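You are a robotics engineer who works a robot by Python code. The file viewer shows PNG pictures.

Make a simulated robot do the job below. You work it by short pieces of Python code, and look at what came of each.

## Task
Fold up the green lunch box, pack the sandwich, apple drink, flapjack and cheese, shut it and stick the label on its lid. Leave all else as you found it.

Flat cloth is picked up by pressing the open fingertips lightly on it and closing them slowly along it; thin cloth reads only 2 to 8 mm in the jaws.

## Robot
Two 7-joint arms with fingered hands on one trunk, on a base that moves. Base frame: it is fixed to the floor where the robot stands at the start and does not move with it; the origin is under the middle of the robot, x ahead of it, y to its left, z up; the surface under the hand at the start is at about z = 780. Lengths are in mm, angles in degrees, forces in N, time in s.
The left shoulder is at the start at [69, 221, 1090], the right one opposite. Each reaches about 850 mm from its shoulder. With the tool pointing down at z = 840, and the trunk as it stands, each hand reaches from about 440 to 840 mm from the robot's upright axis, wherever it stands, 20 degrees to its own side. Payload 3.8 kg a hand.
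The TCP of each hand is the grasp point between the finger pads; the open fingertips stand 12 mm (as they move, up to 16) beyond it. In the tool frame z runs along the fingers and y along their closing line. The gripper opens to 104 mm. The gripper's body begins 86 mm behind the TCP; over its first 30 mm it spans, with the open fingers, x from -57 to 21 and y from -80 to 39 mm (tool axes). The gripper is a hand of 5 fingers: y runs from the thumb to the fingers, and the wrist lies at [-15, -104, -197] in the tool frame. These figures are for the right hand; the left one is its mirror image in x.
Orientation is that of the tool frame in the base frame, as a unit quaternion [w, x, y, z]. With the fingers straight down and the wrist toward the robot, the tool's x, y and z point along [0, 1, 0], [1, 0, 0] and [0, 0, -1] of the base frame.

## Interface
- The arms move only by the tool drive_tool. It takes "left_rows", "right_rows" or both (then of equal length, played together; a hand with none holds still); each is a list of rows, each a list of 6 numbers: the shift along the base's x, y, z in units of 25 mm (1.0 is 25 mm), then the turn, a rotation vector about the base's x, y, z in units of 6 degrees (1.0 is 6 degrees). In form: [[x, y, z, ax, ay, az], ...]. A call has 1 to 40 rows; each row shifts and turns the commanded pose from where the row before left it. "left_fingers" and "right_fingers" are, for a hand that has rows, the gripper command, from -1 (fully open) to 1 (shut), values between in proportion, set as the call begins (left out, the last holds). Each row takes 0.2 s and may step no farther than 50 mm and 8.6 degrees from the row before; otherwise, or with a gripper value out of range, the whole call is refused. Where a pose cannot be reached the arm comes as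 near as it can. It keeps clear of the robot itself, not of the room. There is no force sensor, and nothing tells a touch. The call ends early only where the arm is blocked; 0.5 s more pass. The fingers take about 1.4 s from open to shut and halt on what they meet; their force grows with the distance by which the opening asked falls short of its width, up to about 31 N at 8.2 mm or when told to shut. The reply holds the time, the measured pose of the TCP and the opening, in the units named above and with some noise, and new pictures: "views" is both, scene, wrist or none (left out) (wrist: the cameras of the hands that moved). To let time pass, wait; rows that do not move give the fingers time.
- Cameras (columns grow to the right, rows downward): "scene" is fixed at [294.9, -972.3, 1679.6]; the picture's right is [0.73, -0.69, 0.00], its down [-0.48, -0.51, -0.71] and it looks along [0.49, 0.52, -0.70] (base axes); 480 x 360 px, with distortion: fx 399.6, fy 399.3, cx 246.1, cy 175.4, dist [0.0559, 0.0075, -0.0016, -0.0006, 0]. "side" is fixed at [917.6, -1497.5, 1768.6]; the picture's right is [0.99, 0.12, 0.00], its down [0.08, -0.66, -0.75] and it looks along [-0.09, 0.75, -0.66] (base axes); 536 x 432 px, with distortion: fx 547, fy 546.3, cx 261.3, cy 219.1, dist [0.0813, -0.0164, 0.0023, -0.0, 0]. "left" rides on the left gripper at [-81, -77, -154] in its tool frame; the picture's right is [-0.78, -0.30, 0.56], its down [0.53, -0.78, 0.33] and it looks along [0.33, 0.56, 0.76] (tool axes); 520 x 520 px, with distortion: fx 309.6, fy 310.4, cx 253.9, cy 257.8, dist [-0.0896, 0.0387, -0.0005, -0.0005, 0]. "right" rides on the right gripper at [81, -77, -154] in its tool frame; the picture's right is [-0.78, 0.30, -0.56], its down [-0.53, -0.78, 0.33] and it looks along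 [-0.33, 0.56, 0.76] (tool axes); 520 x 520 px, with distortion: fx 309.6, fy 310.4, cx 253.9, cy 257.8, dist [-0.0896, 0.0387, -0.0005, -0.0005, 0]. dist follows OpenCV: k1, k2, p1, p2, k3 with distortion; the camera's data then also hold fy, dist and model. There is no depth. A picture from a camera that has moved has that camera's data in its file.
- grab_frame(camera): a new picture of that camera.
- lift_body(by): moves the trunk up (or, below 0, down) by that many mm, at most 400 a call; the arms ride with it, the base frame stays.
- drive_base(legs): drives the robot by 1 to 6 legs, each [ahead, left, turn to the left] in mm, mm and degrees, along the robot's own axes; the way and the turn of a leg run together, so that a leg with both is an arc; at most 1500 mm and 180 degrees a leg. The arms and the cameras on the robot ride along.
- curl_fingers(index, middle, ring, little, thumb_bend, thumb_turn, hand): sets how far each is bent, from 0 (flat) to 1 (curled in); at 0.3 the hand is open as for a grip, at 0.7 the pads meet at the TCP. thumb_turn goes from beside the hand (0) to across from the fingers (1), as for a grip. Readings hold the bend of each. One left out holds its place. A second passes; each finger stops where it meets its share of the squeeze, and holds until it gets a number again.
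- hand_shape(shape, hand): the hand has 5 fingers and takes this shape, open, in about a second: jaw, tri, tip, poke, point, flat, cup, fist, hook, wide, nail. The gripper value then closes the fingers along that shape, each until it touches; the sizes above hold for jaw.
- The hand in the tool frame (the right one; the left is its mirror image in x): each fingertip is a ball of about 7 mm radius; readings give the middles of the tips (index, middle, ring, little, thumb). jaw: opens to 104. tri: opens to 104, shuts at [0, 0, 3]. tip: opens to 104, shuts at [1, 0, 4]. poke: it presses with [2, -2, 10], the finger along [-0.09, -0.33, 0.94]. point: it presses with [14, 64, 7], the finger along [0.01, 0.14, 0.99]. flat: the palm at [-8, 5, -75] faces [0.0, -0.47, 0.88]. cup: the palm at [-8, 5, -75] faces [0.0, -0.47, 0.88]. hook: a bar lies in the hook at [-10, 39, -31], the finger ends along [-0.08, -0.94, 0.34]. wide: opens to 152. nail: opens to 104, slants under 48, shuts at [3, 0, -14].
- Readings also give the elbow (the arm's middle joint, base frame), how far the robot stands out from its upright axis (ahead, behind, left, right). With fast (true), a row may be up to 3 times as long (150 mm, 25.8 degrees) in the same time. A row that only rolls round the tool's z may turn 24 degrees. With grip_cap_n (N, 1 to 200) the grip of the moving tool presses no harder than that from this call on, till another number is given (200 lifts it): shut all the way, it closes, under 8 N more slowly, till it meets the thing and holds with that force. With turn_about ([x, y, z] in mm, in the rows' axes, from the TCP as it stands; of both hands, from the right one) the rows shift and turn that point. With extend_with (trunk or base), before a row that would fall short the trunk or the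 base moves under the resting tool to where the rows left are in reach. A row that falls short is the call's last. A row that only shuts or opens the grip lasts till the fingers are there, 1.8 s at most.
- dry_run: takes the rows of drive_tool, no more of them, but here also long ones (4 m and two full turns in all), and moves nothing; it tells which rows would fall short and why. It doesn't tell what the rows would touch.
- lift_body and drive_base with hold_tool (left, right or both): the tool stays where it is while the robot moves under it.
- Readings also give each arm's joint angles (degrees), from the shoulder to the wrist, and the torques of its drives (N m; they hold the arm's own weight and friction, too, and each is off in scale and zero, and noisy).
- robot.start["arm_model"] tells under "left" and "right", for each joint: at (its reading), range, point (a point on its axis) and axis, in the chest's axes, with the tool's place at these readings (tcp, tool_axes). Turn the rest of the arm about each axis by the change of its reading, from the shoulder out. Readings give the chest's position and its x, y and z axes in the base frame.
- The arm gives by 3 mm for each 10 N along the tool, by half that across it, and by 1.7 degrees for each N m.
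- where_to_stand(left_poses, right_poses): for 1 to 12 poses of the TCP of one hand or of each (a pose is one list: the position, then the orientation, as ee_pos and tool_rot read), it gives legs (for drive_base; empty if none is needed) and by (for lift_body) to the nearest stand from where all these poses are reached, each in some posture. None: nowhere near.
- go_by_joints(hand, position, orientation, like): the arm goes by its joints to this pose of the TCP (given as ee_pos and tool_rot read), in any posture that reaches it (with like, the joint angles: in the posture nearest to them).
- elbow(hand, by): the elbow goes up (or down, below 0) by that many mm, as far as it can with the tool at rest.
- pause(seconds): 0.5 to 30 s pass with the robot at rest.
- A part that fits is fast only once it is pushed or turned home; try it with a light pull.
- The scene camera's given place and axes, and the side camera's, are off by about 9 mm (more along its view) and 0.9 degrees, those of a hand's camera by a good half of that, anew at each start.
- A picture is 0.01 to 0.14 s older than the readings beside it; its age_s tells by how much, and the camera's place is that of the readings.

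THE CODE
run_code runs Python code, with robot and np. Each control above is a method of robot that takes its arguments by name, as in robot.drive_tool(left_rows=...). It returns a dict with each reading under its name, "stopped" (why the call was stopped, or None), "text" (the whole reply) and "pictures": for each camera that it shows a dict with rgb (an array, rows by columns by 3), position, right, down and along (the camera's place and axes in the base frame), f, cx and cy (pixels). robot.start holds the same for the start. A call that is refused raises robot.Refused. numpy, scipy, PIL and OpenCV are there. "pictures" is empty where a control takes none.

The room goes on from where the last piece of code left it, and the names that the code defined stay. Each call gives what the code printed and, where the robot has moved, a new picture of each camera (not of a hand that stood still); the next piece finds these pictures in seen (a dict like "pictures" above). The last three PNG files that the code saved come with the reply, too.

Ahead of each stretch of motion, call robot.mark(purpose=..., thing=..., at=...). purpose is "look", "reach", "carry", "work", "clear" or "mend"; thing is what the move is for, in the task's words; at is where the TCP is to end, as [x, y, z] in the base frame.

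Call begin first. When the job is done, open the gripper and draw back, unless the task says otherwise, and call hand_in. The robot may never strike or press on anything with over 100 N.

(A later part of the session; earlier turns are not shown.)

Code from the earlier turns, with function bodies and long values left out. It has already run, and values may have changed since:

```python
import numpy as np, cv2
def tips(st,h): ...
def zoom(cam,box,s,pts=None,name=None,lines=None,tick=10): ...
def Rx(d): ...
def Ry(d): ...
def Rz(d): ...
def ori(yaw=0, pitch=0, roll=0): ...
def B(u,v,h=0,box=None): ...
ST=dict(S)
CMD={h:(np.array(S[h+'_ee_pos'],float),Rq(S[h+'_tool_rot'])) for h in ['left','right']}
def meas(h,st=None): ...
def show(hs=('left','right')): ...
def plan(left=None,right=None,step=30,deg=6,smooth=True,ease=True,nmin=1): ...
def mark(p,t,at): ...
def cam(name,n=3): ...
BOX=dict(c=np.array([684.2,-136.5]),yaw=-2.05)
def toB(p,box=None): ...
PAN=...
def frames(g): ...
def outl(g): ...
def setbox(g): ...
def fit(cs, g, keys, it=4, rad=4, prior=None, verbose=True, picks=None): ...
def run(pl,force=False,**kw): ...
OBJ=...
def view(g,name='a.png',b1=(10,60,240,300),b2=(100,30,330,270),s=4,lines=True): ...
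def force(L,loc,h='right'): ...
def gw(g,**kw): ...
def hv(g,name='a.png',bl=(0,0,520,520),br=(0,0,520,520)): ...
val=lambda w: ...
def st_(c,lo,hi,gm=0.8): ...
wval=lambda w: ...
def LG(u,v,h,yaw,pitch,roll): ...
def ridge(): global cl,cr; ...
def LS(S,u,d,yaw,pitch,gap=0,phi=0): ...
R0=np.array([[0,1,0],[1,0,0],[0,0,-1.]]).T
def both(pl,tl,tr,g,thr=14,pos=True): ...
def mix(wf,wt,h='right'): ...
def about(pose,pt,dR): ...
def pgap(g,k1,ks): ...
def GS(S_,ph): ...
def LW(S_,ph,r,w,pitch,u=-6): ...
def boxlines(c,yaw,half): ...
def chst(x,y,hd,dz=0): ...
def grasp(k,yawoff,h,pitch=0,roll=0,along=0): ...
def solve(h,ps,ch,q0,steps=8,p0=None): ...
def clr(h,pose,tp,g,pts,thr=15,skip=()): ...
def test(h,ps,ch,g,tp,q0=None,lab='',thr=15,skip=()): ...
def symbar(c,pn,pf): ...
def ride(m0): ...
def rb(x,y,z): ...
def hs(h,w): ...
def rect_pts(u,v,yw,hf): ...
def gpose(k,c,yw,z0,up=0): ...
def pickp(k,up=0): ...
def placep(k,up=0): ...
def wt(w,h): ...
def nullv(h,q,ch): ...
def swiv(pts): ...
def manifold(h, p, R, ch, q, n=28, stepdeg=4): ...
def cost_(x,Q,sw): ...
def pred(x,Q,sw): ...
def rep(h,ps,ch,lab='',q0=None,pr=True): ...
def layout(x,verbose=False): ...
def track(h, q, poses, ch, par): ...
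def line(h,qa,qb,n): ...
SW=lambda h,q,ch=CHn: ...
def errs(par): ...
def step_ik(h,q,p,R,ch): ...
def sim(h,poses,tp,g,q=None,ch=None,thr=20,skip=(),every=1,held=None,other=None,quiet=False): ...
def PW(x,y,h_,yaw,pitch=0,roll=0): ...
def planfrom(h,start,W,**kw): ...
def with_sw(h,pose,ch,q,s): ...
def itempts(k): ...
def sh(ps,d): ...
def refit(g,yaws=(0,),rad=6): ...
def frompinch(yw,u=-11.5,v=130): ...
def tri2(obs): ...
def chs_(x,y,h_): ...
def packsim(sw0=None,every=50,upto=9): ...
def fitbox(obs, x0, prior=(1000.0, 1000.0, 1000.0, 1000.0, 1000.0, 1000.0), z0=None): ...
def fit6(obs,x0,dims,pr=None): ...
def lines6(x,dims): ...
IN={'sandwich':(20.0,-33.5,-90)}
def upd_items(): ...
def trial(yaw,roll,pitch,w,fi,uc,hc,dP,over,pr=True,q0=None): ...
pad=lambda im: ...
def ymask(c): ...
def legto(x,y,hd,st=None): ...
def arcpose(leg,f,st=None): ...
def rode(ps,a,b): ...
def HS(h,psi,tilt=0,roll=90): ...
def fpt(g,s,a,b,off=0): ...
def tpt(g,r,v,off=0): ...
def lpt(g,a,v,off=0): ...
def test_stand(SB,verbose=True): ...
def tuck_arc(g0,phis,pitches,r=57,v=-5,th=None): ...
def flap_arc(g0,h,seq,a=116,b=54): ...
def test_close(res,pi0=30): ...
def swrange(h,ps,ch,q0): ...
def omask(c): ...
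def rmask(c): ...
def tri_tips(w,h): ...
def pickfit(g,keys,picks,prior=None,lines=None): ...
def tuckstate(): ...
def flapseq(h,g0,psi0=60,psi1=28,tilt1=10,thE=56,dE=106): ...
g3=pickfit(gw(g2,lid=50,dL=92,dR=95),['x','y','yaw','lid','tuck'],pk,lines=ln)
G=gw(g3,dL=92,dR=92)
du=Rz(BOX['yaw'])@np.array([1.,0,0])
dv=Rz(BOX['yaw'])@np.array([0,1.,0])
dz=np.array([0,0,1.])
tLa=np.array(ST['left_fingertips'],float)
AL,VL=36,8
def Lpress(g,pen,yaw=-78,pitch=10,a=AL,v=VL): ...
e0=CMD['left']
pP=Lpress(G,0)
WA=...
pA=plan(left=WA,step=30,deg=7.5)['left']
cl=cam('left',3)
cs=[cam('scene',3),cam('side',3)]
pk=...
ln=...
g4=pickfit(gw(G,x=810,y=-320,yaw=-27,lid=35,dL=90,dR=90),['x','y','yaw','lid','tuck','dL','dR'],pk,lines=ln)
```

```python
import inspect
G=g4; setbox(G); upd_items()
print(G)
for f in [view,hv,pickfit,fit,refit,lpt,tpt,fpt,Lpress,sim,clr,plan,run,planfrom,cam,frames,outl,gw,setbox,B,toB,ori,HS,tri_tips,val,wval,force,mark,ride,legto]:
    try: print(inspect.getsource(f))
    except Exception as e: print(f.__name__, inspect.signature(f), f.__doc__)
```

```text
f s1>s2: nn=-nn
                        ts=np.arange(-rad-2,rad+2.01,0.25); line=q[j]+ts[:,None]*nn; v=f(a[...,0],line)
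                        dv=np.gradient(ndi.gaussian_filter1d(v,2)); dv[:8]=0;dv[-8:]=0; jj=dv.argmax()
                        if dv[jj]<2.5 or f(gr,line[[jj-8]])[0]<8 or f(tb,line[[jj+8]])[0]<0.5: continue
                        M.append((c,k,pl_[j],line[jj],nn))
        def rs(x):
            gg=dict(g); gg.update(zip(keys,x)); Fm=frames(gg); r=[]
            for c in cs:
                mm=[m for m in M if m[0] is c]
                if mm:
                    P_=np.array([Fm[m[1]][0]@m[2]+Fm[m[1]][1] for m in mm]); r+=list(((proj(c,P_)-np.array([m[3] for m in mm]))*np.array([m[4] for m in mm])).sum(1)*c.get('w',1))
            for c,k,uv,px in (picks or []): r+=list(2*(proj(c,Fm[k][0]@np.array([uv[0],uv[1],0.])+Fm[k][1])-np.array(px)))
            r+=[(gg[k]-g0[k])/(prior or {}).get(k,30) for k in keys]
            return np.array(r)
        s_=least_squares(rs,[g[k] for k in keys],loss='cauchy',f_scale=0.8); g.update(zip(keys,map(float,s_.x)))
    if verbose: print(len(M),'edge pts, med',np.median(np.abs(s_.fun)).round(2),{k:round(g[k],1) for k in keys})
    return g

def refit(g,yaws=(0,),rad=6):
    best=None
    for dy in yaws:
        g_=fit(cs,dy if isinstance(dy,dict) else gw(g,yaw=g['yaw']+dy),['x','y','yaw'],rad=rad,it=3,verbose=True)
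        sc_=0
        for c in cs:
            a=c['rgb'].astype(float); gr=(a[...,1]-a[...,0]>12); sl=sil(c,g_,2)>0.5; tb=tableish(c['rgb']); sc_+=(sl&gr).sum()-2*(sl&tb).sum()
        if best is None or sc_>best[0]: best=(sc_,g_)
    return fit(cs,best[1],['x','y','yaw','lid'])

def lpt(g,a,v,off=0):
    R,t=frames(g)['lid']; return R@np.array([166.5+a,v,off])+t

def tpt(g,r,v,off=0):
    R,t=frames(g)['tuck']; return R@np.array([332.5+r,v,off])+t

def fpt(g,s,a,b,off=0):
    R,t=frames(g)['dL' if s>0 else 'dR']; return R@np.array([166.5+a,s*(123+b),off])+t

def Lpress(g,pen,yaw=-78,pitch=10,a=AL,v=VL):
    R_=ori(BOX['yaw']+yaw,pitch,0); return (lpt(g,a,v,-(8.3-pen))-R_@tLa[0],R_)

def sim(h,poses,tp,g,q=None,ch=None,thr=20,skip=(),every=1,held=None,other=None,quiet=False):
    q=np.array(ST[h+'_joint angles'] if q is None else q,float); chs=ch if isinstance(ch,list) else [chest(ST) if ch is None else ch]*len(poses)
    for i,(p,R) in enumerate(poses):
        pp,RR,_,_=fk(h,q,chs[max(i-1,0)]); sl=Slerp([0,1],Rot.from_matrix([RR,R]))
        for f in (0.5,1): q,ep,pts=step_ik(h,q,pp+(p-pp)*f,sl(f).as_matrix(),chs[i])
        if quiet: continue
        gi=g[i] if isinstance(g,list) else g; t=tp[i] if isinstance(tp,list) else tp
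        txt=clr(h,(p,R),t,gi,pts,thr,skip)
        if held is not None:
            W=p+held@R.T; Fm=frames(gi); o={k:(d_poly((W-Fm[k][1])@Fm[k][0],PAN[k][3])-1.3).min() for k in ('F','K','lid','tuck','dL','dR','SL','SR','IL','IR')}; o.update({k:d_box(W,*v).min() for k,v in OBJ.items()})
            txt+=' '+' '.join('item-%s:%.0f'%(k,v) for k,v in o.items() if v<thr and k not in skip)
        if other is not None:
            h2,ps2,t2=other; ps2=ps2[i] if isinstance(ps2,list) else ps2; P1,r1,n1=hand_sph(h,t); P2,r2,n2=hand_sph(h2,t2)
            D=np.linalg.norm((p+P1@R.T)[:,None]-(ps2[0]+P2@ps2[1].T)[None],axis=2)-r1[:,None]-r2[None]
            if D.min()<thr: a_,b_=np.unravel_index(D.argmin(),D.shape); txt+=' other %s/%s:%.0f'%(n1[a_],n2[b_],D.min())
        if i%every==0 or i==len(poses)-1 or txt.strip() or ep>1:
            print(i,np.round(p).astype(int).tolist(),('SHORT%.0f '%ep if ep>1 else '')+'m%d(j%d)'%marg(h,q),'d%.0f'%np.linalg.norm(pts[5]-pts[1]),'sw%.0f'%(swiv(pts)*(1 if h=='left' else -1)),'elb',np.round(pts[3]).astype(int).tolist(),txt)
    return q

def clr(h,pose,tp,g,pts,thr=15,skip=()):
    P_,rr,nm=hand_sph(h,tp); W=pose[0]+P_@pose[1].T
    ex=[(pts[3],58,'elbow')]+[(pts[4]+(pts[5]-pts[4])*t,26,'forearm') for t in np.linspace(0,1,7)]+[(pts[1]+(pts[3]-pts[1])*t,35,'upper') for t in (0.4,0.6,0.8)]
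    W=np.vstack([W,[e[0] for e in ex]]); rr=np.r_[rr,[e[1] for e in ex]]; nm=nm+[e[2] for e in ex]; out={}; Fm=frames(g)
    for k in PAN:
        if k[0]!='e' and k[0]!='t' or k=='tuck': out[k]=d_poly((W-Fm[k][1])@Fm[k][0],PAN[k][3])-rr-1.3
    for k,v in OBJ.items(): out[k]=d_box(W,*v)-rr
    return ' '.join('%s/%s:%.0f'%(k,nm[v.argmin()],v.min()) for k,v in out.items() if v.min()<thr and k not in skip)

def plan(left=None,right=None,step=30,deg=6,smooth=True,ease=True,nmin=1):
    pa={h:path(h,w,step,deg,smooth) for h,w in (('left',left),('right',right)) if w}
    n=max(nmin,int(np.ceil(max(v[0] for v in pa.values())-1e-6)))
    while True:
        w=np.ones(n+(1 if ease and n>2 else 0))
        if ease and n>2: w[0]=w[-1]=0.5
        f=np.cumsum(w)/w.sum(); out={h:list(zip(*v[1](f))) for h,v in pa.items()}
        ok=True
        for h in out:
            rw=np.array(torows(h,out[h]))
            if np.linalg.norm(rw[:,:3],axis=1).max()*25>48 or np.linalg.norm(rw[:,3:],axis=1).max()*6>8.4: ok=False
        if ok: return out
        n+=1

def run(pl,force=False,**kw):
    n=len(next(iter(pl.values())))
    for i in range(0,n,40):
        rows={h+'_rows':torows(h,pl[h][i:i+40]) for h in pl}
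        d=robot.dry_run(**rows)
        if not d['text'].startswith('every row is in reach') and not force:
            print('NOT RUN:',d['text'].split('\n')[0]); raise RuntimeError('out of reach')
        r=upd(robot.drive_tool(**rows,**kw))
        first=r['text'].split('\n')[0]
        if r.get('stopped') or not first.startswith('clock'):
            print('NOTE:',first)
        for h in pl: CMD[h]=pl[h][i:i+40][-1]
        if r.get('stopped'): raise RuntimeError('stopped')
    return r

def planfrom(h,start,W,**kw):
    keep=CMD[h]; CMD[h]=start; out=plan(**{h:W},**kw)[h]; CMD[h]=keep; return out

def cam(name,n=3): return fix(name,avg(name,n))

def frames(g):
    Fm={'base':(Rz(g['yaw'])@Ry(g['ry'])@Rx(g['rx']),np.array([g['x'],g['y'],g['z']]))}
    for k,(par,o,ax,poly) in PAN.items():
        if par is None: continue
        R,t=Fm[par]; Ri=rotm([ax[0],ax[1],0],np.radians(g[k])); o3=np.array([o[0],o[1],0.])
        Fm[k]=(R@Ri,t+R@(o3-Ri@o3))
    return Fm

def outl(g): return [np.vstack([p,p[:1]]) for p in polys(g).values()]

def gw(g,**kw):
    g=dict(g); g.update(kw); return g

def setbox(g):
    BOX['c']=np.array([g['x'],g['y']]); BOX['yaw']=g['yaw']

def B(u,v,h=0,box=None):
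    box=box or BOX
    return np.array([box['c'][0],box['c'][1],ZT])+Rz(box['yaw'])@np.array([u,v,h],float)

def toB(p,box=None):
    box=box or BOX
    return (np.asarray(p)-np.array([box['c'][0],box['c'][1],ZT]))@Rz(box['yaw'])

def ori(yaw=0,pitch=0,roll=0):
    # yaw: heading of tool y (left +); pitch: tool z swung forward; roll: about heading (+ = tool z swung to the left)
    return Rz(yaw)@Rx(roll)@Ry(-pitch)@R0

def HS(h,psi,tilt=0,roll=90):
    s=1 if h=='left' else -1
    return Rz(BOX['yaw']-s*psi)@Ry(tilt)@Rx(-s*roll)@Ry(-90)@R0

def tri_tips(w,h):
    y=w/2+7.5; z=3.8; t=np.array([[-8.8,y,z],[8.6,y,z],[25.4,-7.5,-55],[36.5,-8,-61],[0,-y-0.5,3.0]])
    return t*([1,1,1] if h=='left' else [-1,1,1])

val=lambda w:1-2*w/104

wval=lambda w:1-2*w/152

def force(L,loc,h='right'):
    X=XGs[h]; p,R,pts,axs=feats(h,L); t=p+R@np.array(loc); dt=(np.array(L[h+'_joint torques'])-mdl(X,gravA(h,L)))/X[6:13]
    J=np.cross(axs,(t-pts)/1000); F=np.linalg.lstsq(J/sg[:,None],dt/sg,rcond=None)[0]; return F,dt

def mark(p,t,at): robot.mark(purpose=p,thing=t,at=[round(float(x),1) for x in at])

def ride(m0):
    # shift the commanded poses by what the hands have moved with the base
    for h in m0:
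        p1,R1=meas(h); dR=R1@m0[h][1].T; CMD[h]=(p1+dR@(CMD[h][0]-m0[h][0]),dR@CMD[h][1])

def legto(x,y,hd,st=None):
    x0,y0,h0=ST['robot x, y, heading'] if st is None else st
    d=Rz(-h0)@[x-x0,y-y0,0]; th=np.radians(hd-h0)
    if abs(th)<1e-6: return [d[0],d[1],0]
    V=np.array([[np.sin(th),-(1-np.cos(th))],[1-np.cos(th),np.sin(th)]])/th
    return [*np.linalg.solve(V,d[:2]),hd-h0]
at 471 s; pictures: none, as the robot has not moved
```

```python
print(G)
print({k:(v[0],v[1],v[2],np.round(v[3]).tolist()) for k,v in PAN.items() if k in('F','K','lid','tuck','dL','dR','base')})
print(ST.keys())
print(ST['text'])
for n in ('scene','side','left','right'): cam(n,1)
cs=[cam('scene',4),cam('side',4)]; cl=cam('left',3); cr=cam('right',3)
from PIL import Image
Image.fromarray(np.hstack([np.asarray(Image.fromarray(cs[0]['rgb'].astype(np.uint8)).resize((960,720),Image.LANCZOS)),np.asarray(Image.fromarray(cs[1]['rgb'].astype(np.uint8)).resize((893,720),Image.LANCZOS))])).save('/tmp/a.png')
Image.fromarray(np.hstack([np.asarray(Image.fromarray(c['rgb'].astype(np.uint8)).resize((900,900),Image.LANCZOS)) for c in (cl,cr)])).save('/tmp/b.png')
```

```text
{'x': 814.982895217897, 'y': -322.23872676438344, 'z': 780.8, 'yaw': -22.361664831495723, 'rx': 0, 'ry': 0, 'F': 88.0, 'K': 87, 'lid': 38.98871820920476, 'tuck': 65.82554809387199, 'eFL': 90, 'eKL': 90, 'dL': 89.5641594157892, 'SL': 90, 'tL': 90.0, 'IL': 90.0, 'eFR': 91, 'eKR': 91, 'dR': 90.32026498575907, 'SR': 90, 'tR': 88, 'IR': 92}
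{'base': (None, None, None, [[-88.0, -131.0], [88.0, -131.0], [88.0, 131.0], [-88.0, 131.0]]), 'F': ('base', (-87.8, 0), (0, 1), [[-88.0, 131.0], [-164.0, 131.0], [-164.0, 11.0], [-156.0, 8.0], [-153.0, 0.0], [-156.0, -8.0], [-164.0, -11.0], [-164.0, -131.0], [-88.0, -131.0]]), 'K': ('base', (87.8, 0), (0, -1), [[88.0, -131.0], [166.0, -131.0], [166.0, 131.0], [88.0, 131.0]]), 'lid': ('K', (166.5, 0), (0, -1), [[166.0, -123.0], [332.0, -123.0], [332.0, 123.0], [166.0, 123.0]]), 'tuck': ('lid', (332.5, 0), (0, -1), [[332.0, -117.0], [383.0, -117.0], [397.0, -111.0], [403.0, -97.0], [403.0, 97.0], [397.0, 111.0], [383.0, 117.0], [332.0, 117.0]]), 'dL': ('lid', (0, 123.0), (1, 0), [[168.0, 123.0], [174.0, 141.0], [187.0, 159.0], [209.0, 177.0], [239.0, 190.0], [302.0, 190.0], [323.0, 123.0]]), 'dR': ('lid', (0, -123.0), (-1, 0), [[168.0, -123.0], [174.0, -141.0], [187.0, -159.0], [209.0, -177.0], [239.0, -190.0], [302.0, -190.0], [323.0, -123.0]])}
dict_keys(['stopped', 'text', 'clock', 'left_ee_pos', 'left_tool_rot', 'left_width', 'left_shape', 'left_bend', 'left_fingertips', 'left_joint angles', 'left_joint torques', 'left_elbow', 'right_ee_pos', 'right_tool_rot', 'right_width', 'right_shape', 'right_bend', 'right_fingertips', 'right_joint angles', 'right_joint torques', 'right_elbow', 'trunk travel left (down, up)', 'robot x, y, heading', 'stands out', 'chest position', 'chest axes', 'pictures', 'arm_model', "left joints allow a turn about the tool's z of", "right joints allow a turn about the tool's z of", 'left hand out of reach, approached as far as the arm can'])
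clock: 0.0
left_ee_pos: [546.7, 95.4, 947.3]
left_tool_rot: [0.0, 0.707, 0.707, 0.0]
left_width: 103.8
left_shape: jaw
left_bend: [0.3, 0.3, 0.3, 0.3, 0.3, 0.97]
left_fingertips: [[-5.6, 58.2, 3.6], [10.8, 59.5, 4.2], [27.9, 60.3, 0.3], [43.7, 56.6, -19.0], [-0.3, -59.1, 2.2]]
left_joint angles: [52.2, 3.8, -21.2, 113.1, 5.1, -114.7, 23.2]
left_joint torques: [14.24, -2.23, 2.23, 4.27, -0.26, 0.76, -0.02]
left_elbow: [278.2, 229.8, 883.7]
right_ee_pos: [451.8, -262.1, 927.2]
right_tool_rot: [-0.001, 0.707, 0.707, -0.001]
right_width: 103.6
right_shape: jaw
right_bend: [0.3, 0.3, 0.3, 0.3, 0.3, 0.97]
right_fingertips: [[5.7, 58.1, 3.1], [-10.5, 58.9, 4.1], [-27.3, 59.3, 1.1], [-43.0, 57.0, -18.9], [0.4, -59.0, 1.6]]
right_joint angles: [29.0, 37.6, 3.3, 136.9, 38.9, -109.4, 26.1]
right_joint torques: [9.33, 4.94, 4.8, 2.9, -0.36, 0.77, 0.03]
right_elbow: [167.0, -400.5, 877.9]
trunk travel left (down, up): [-174.0, 283.0]
robot x, y, heading: [1.9, -3.5, -0.1]
stands out: [622.0, 316.0, 292.0, 477.0]
chest position: [31.0, -0.6, 1098.7]
chest axes: [[0.9781, 0.0, -0.2079], [0.0, 1.0, 0.0001], [0.2079, -0.0001, 0.9781]]
at 471 s; pictures: a.png, b.png
```

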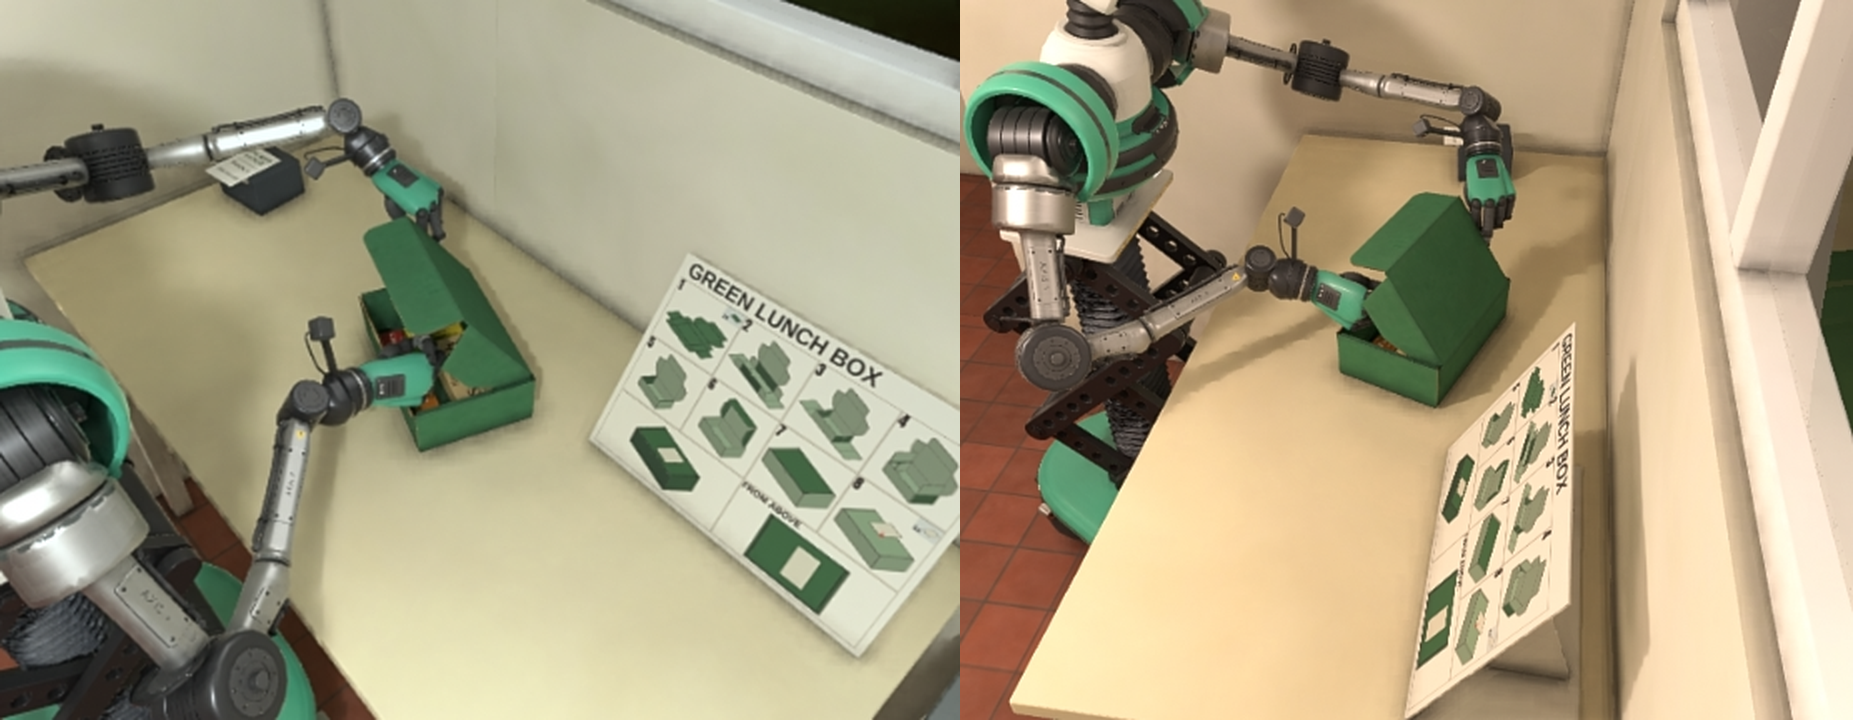

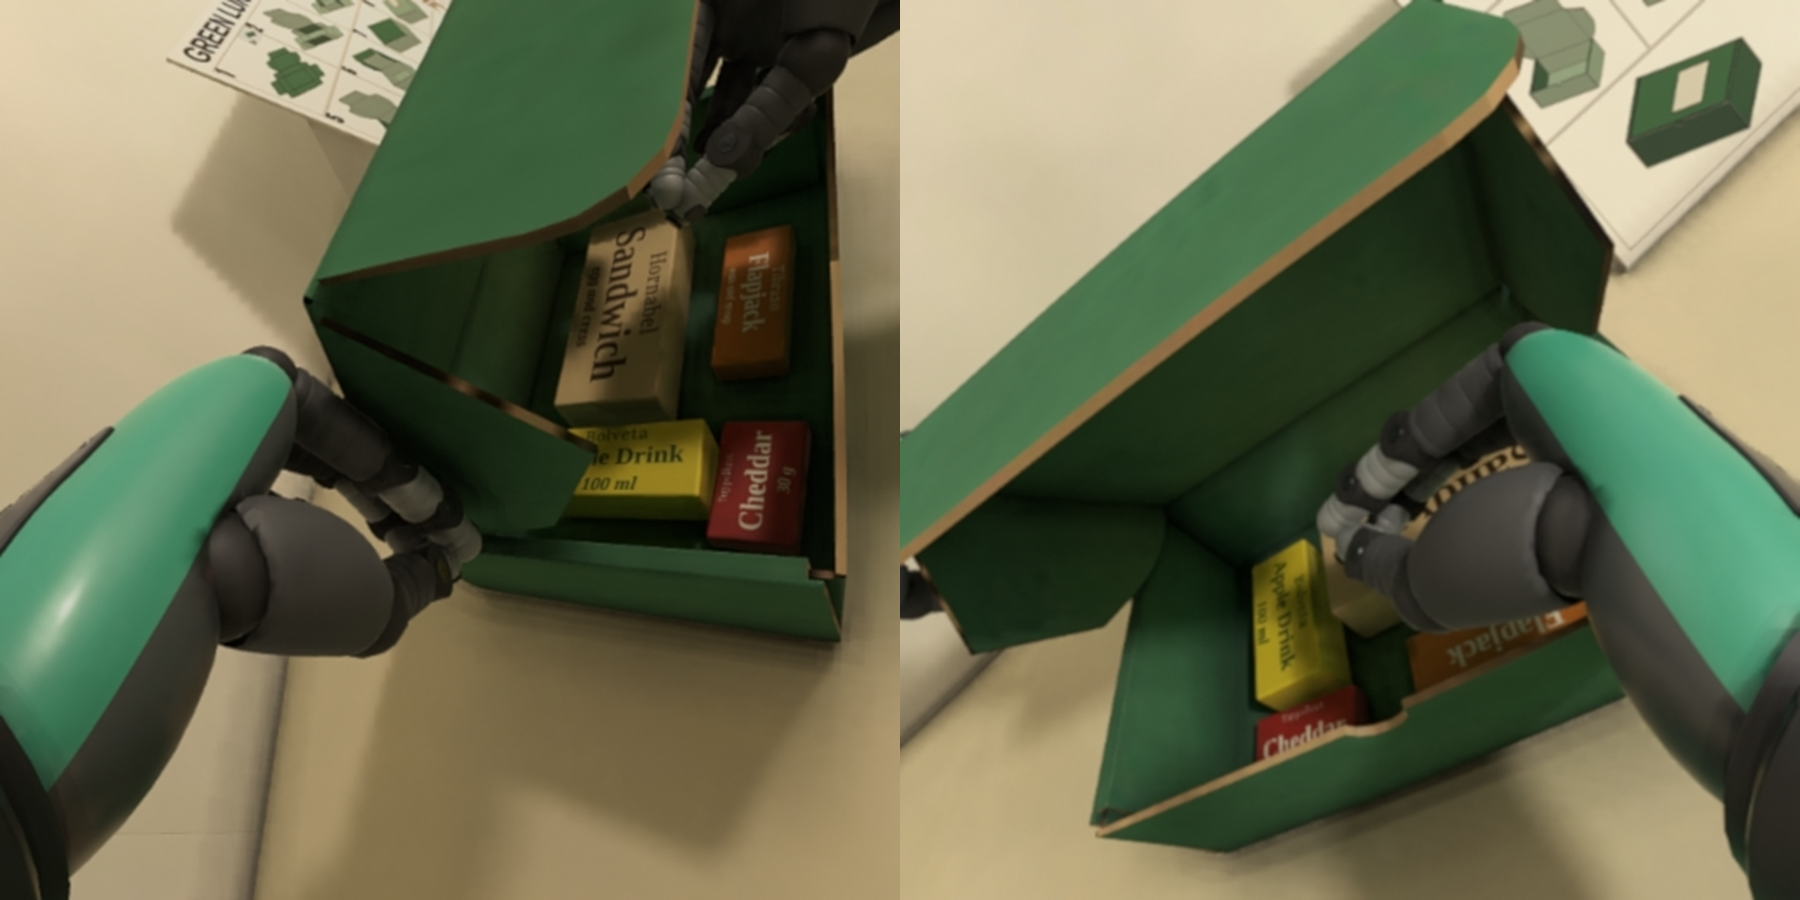

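```python
view(G,'/tmp/a.png',b1=(160,90,300,240),b2=(210,105,350,255),s=6)
hv(G,'/tmp/b.png')
print({k:ST[k] for k in ('left_ee_pos','right_ee_pos','left_width','right_width','robot x, y, heading','chest position','stands out','trunk travel left (down, up)')})
print(CMD['left'][0],CMD['right'][0])
```

```text
{'left_ee_pos': [890.6, -189.6, 904.0], 'right_ee_pos': [772.6, -326.2, 884.1], 'left_width': 0.0, 'right_width': 0.2, 'robot x, y, heading': [240.5, -189.6, -2.9], 'chest position': [249.3, -187.7, 1157.0], 'stands out': [711.0, 352.0, 367.0, 466.0], 'trunk travel left (down, up)': [-230.0, 226.0]}
[ 892.  -188.4  905.9] [ 769.9 -324.1  887.1]
at 471 s; pictures: a.png, b.png
```

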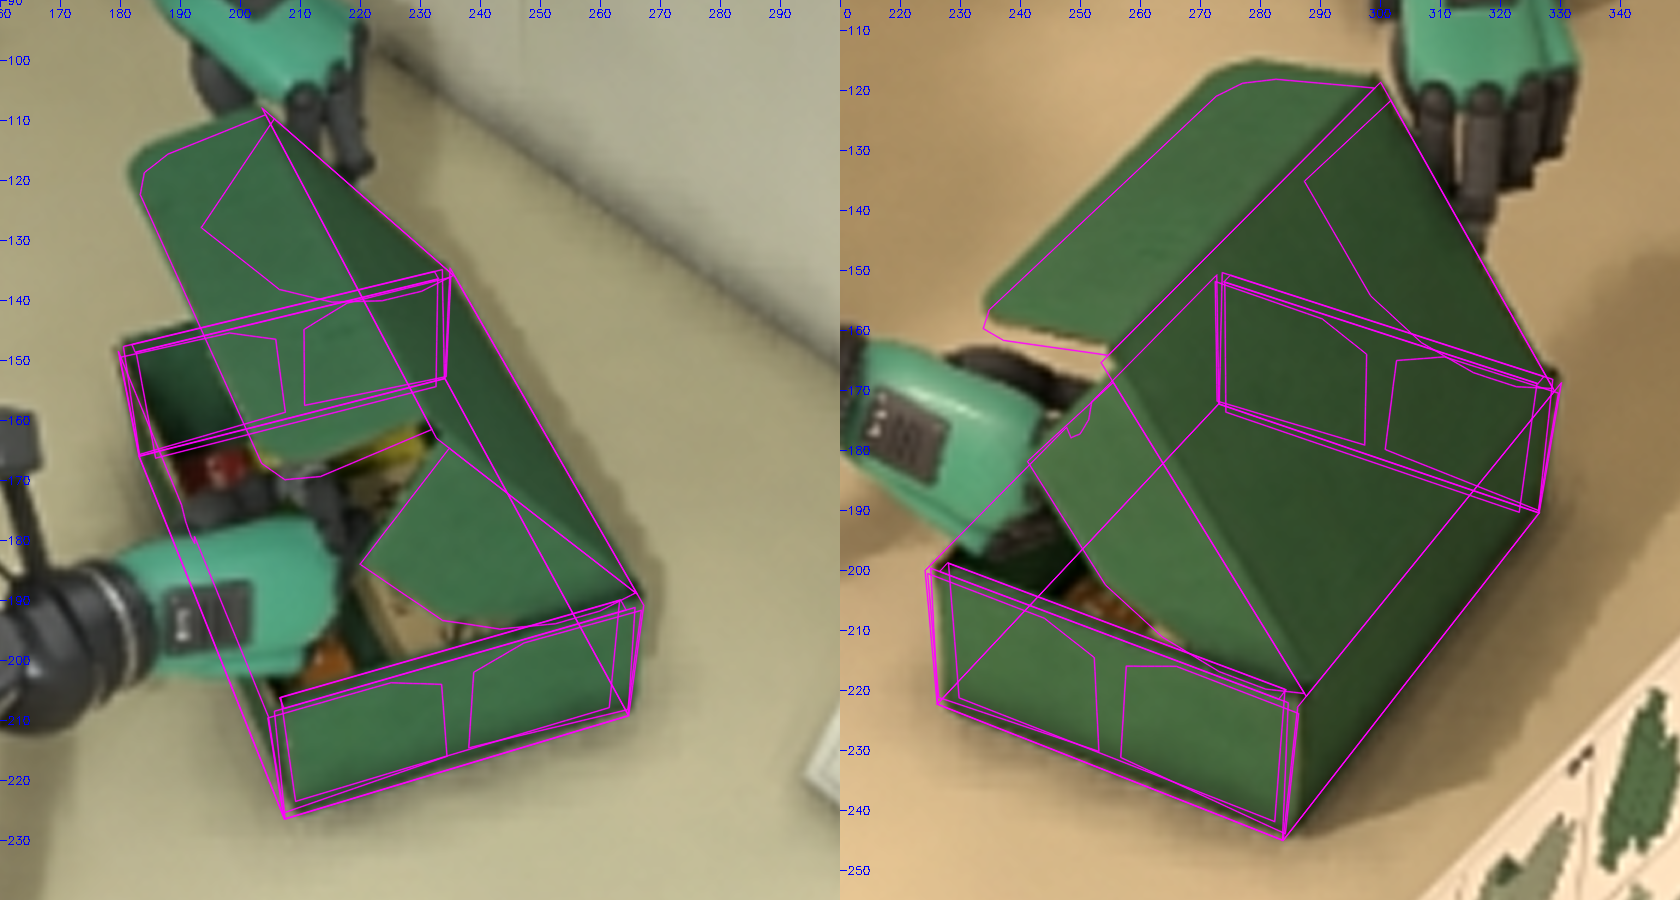

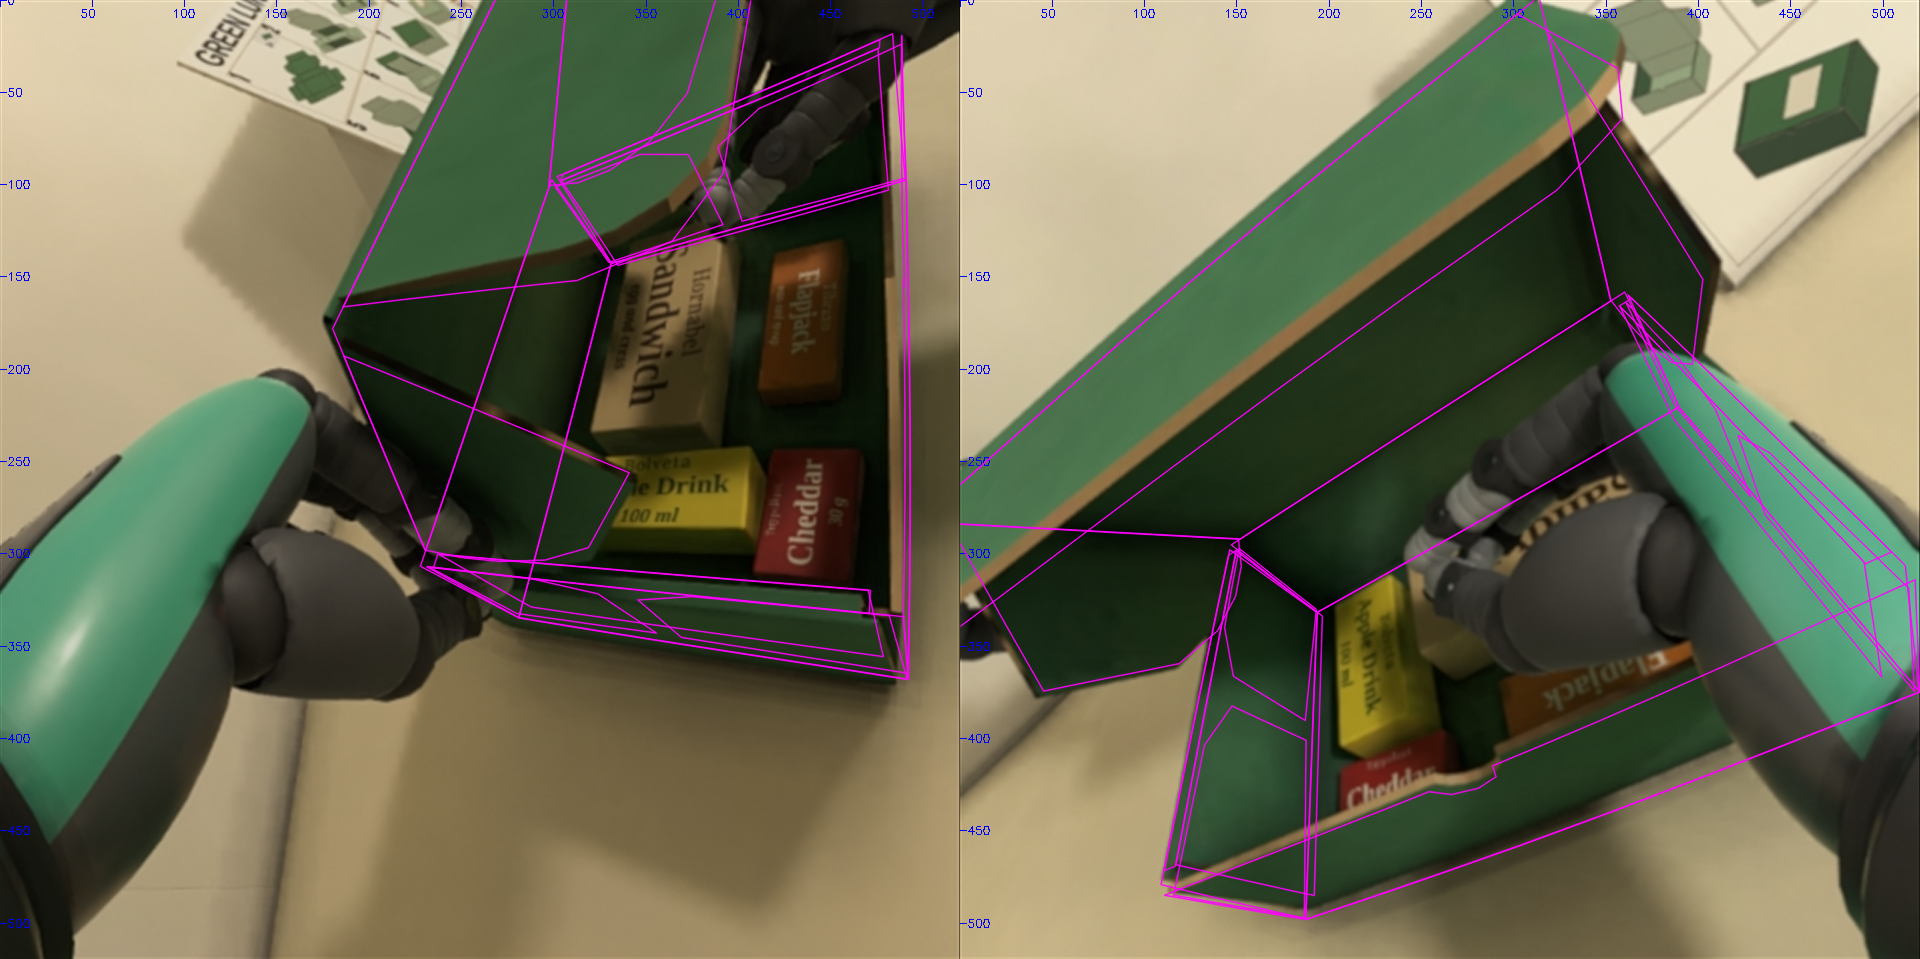

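```python
g5=gw(G,tuck=59,lid=38,F=89)
g5=fit(cs,g5,['x','y','yaw','lid','tuck'],rad=3)
g6=fit([cl,cr],g5,['x','y','yaw','lid','tuck','F'],rad=8)
g7=fit(cs+[cl,cr],g6,['x','y','yaw','lid','tuck','F'],rad=5)
view(g7,'/tmp/a.png',b1=(160,90,300,240),b2=(210,105,350,255),s=6)
hv(g7,'/tmp/b.png')
```

```text
386 edge pts, med 0.25 {'x': 816.8, 'y': -322.0, 'yaw': -21.4, 'lid': 39.4, 'tuck': 55.0}
140 edge pts, med 0.25 {'x': 820.7, 'y': -322.5, 'yaw': -21.3, 'lid': 37.4, 'tuck': 55.0, 'F': 86.7}
517 edge pts, med 0.25 {'x': 816.4, 'y': -321.7, 'yaw': -21.3, 'lid': 37.3, 'tuck': 56.0, 'F': 91.0}
at 471 s; pictures: a.png, b.png
```

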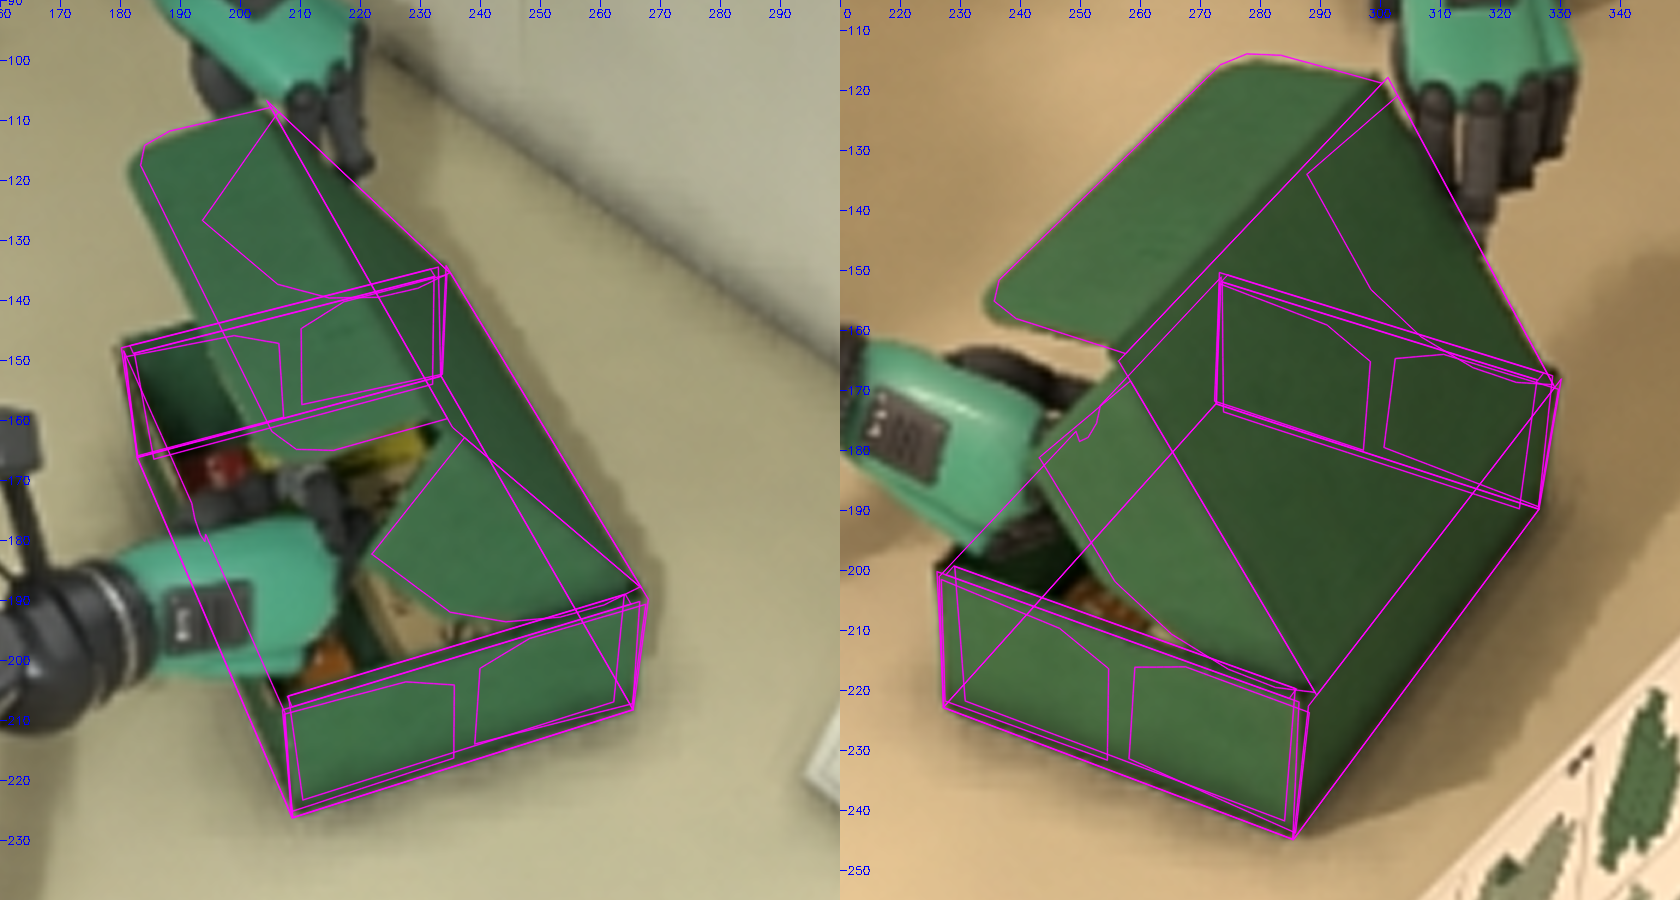

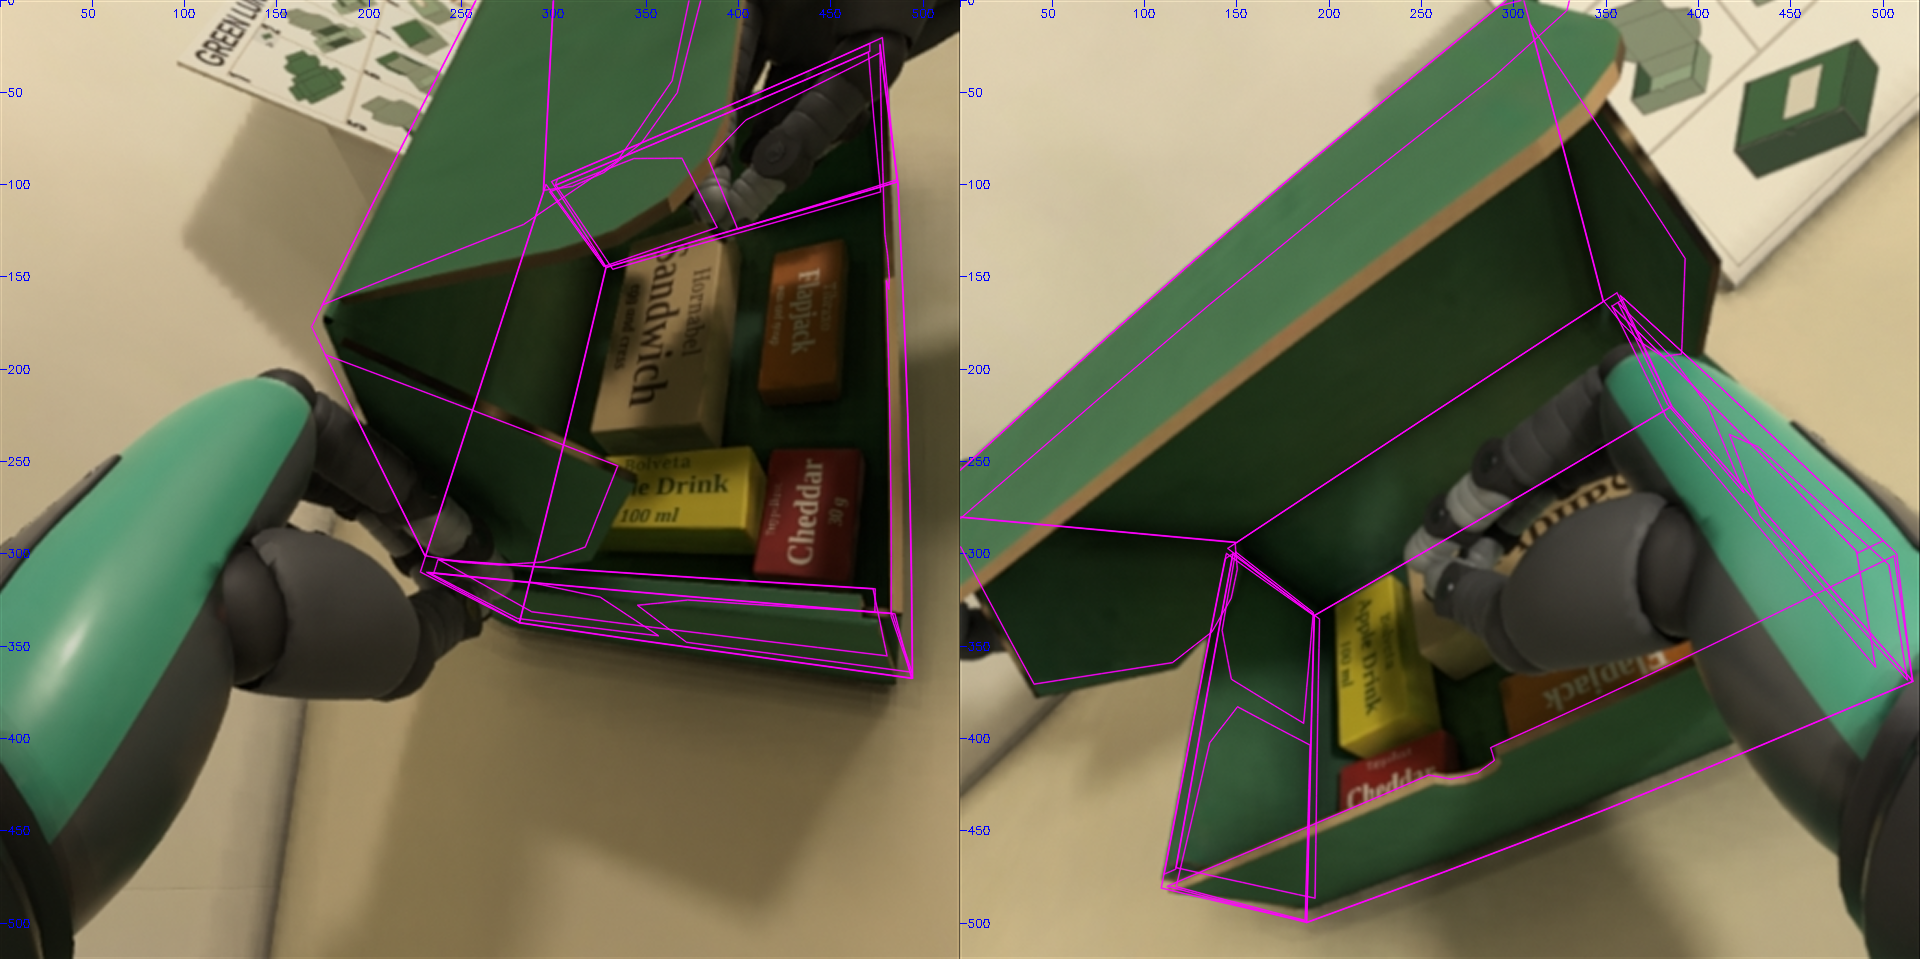

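```python
print(IN); print({k:[np.round(x,1) for x in v] for k,v in OBJ.items()})
a=zoom(st_(cl,0,170),(160,100,510,390),3.2,tick=20)
Image.fromarray(a).save('/tmp/a.png')
b=zoom(st_(cr,0,170),(0,0,520,520),2.2,tick=20)
Image.fromarray(b).save('/tmp/b.png')
```

```text
{'sandwich': (np.float64(18.78223026994366), np.float64(-43.34949455889847), np.float64(-89.76094548329802)), 'drink': (8.3, 58.2, 0), 'flapjack': (-49, -42, 90), 'cheese': (-57, 59, -90)}
{'table': [array([ 789. , -350. ,  764.3]), np.float64(-2.1), array([352, 730,  15])], 'disp': [array([877. , 279. , 816.3]), np.int64(6), array([55, 60, 37])], 'label': [array([849, 279, 856]), np.int64(6), array([58, 38,  1])], 'wallL': [array([ 600,  509, 1200]), np.float64(-2.1), array([ 900,  100, 1200])], 'wallB': [array([1231,    0, 1200]), np.float64(-2.1), array([ 100, 1500, 1200])], 'board': [array([ 955, -802,  913]), np.int64(0), array([ 72, 240, 134])], 'sandwich': [array([ 815.9, -369.5,  798.5]), np.float64(-112.1), array([70. , 28.5, 16.5])], 'drink': [array([ 844.8, -271.6,  797. ]), np.float64(-22.4), array([41.5, 19. , 15. ])], 'flapjack': [array([ 753.7, -342.4,  790. ]), np.float64(67.6), array([46. , 16.5,  8. ])], 'cheese': [array([ 784.7, -246. ,  788.5]), np.float64(-112.4), array([29.5, 17.3,  6.5])]}
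at 471 s; pictures: a.png, b.png
```

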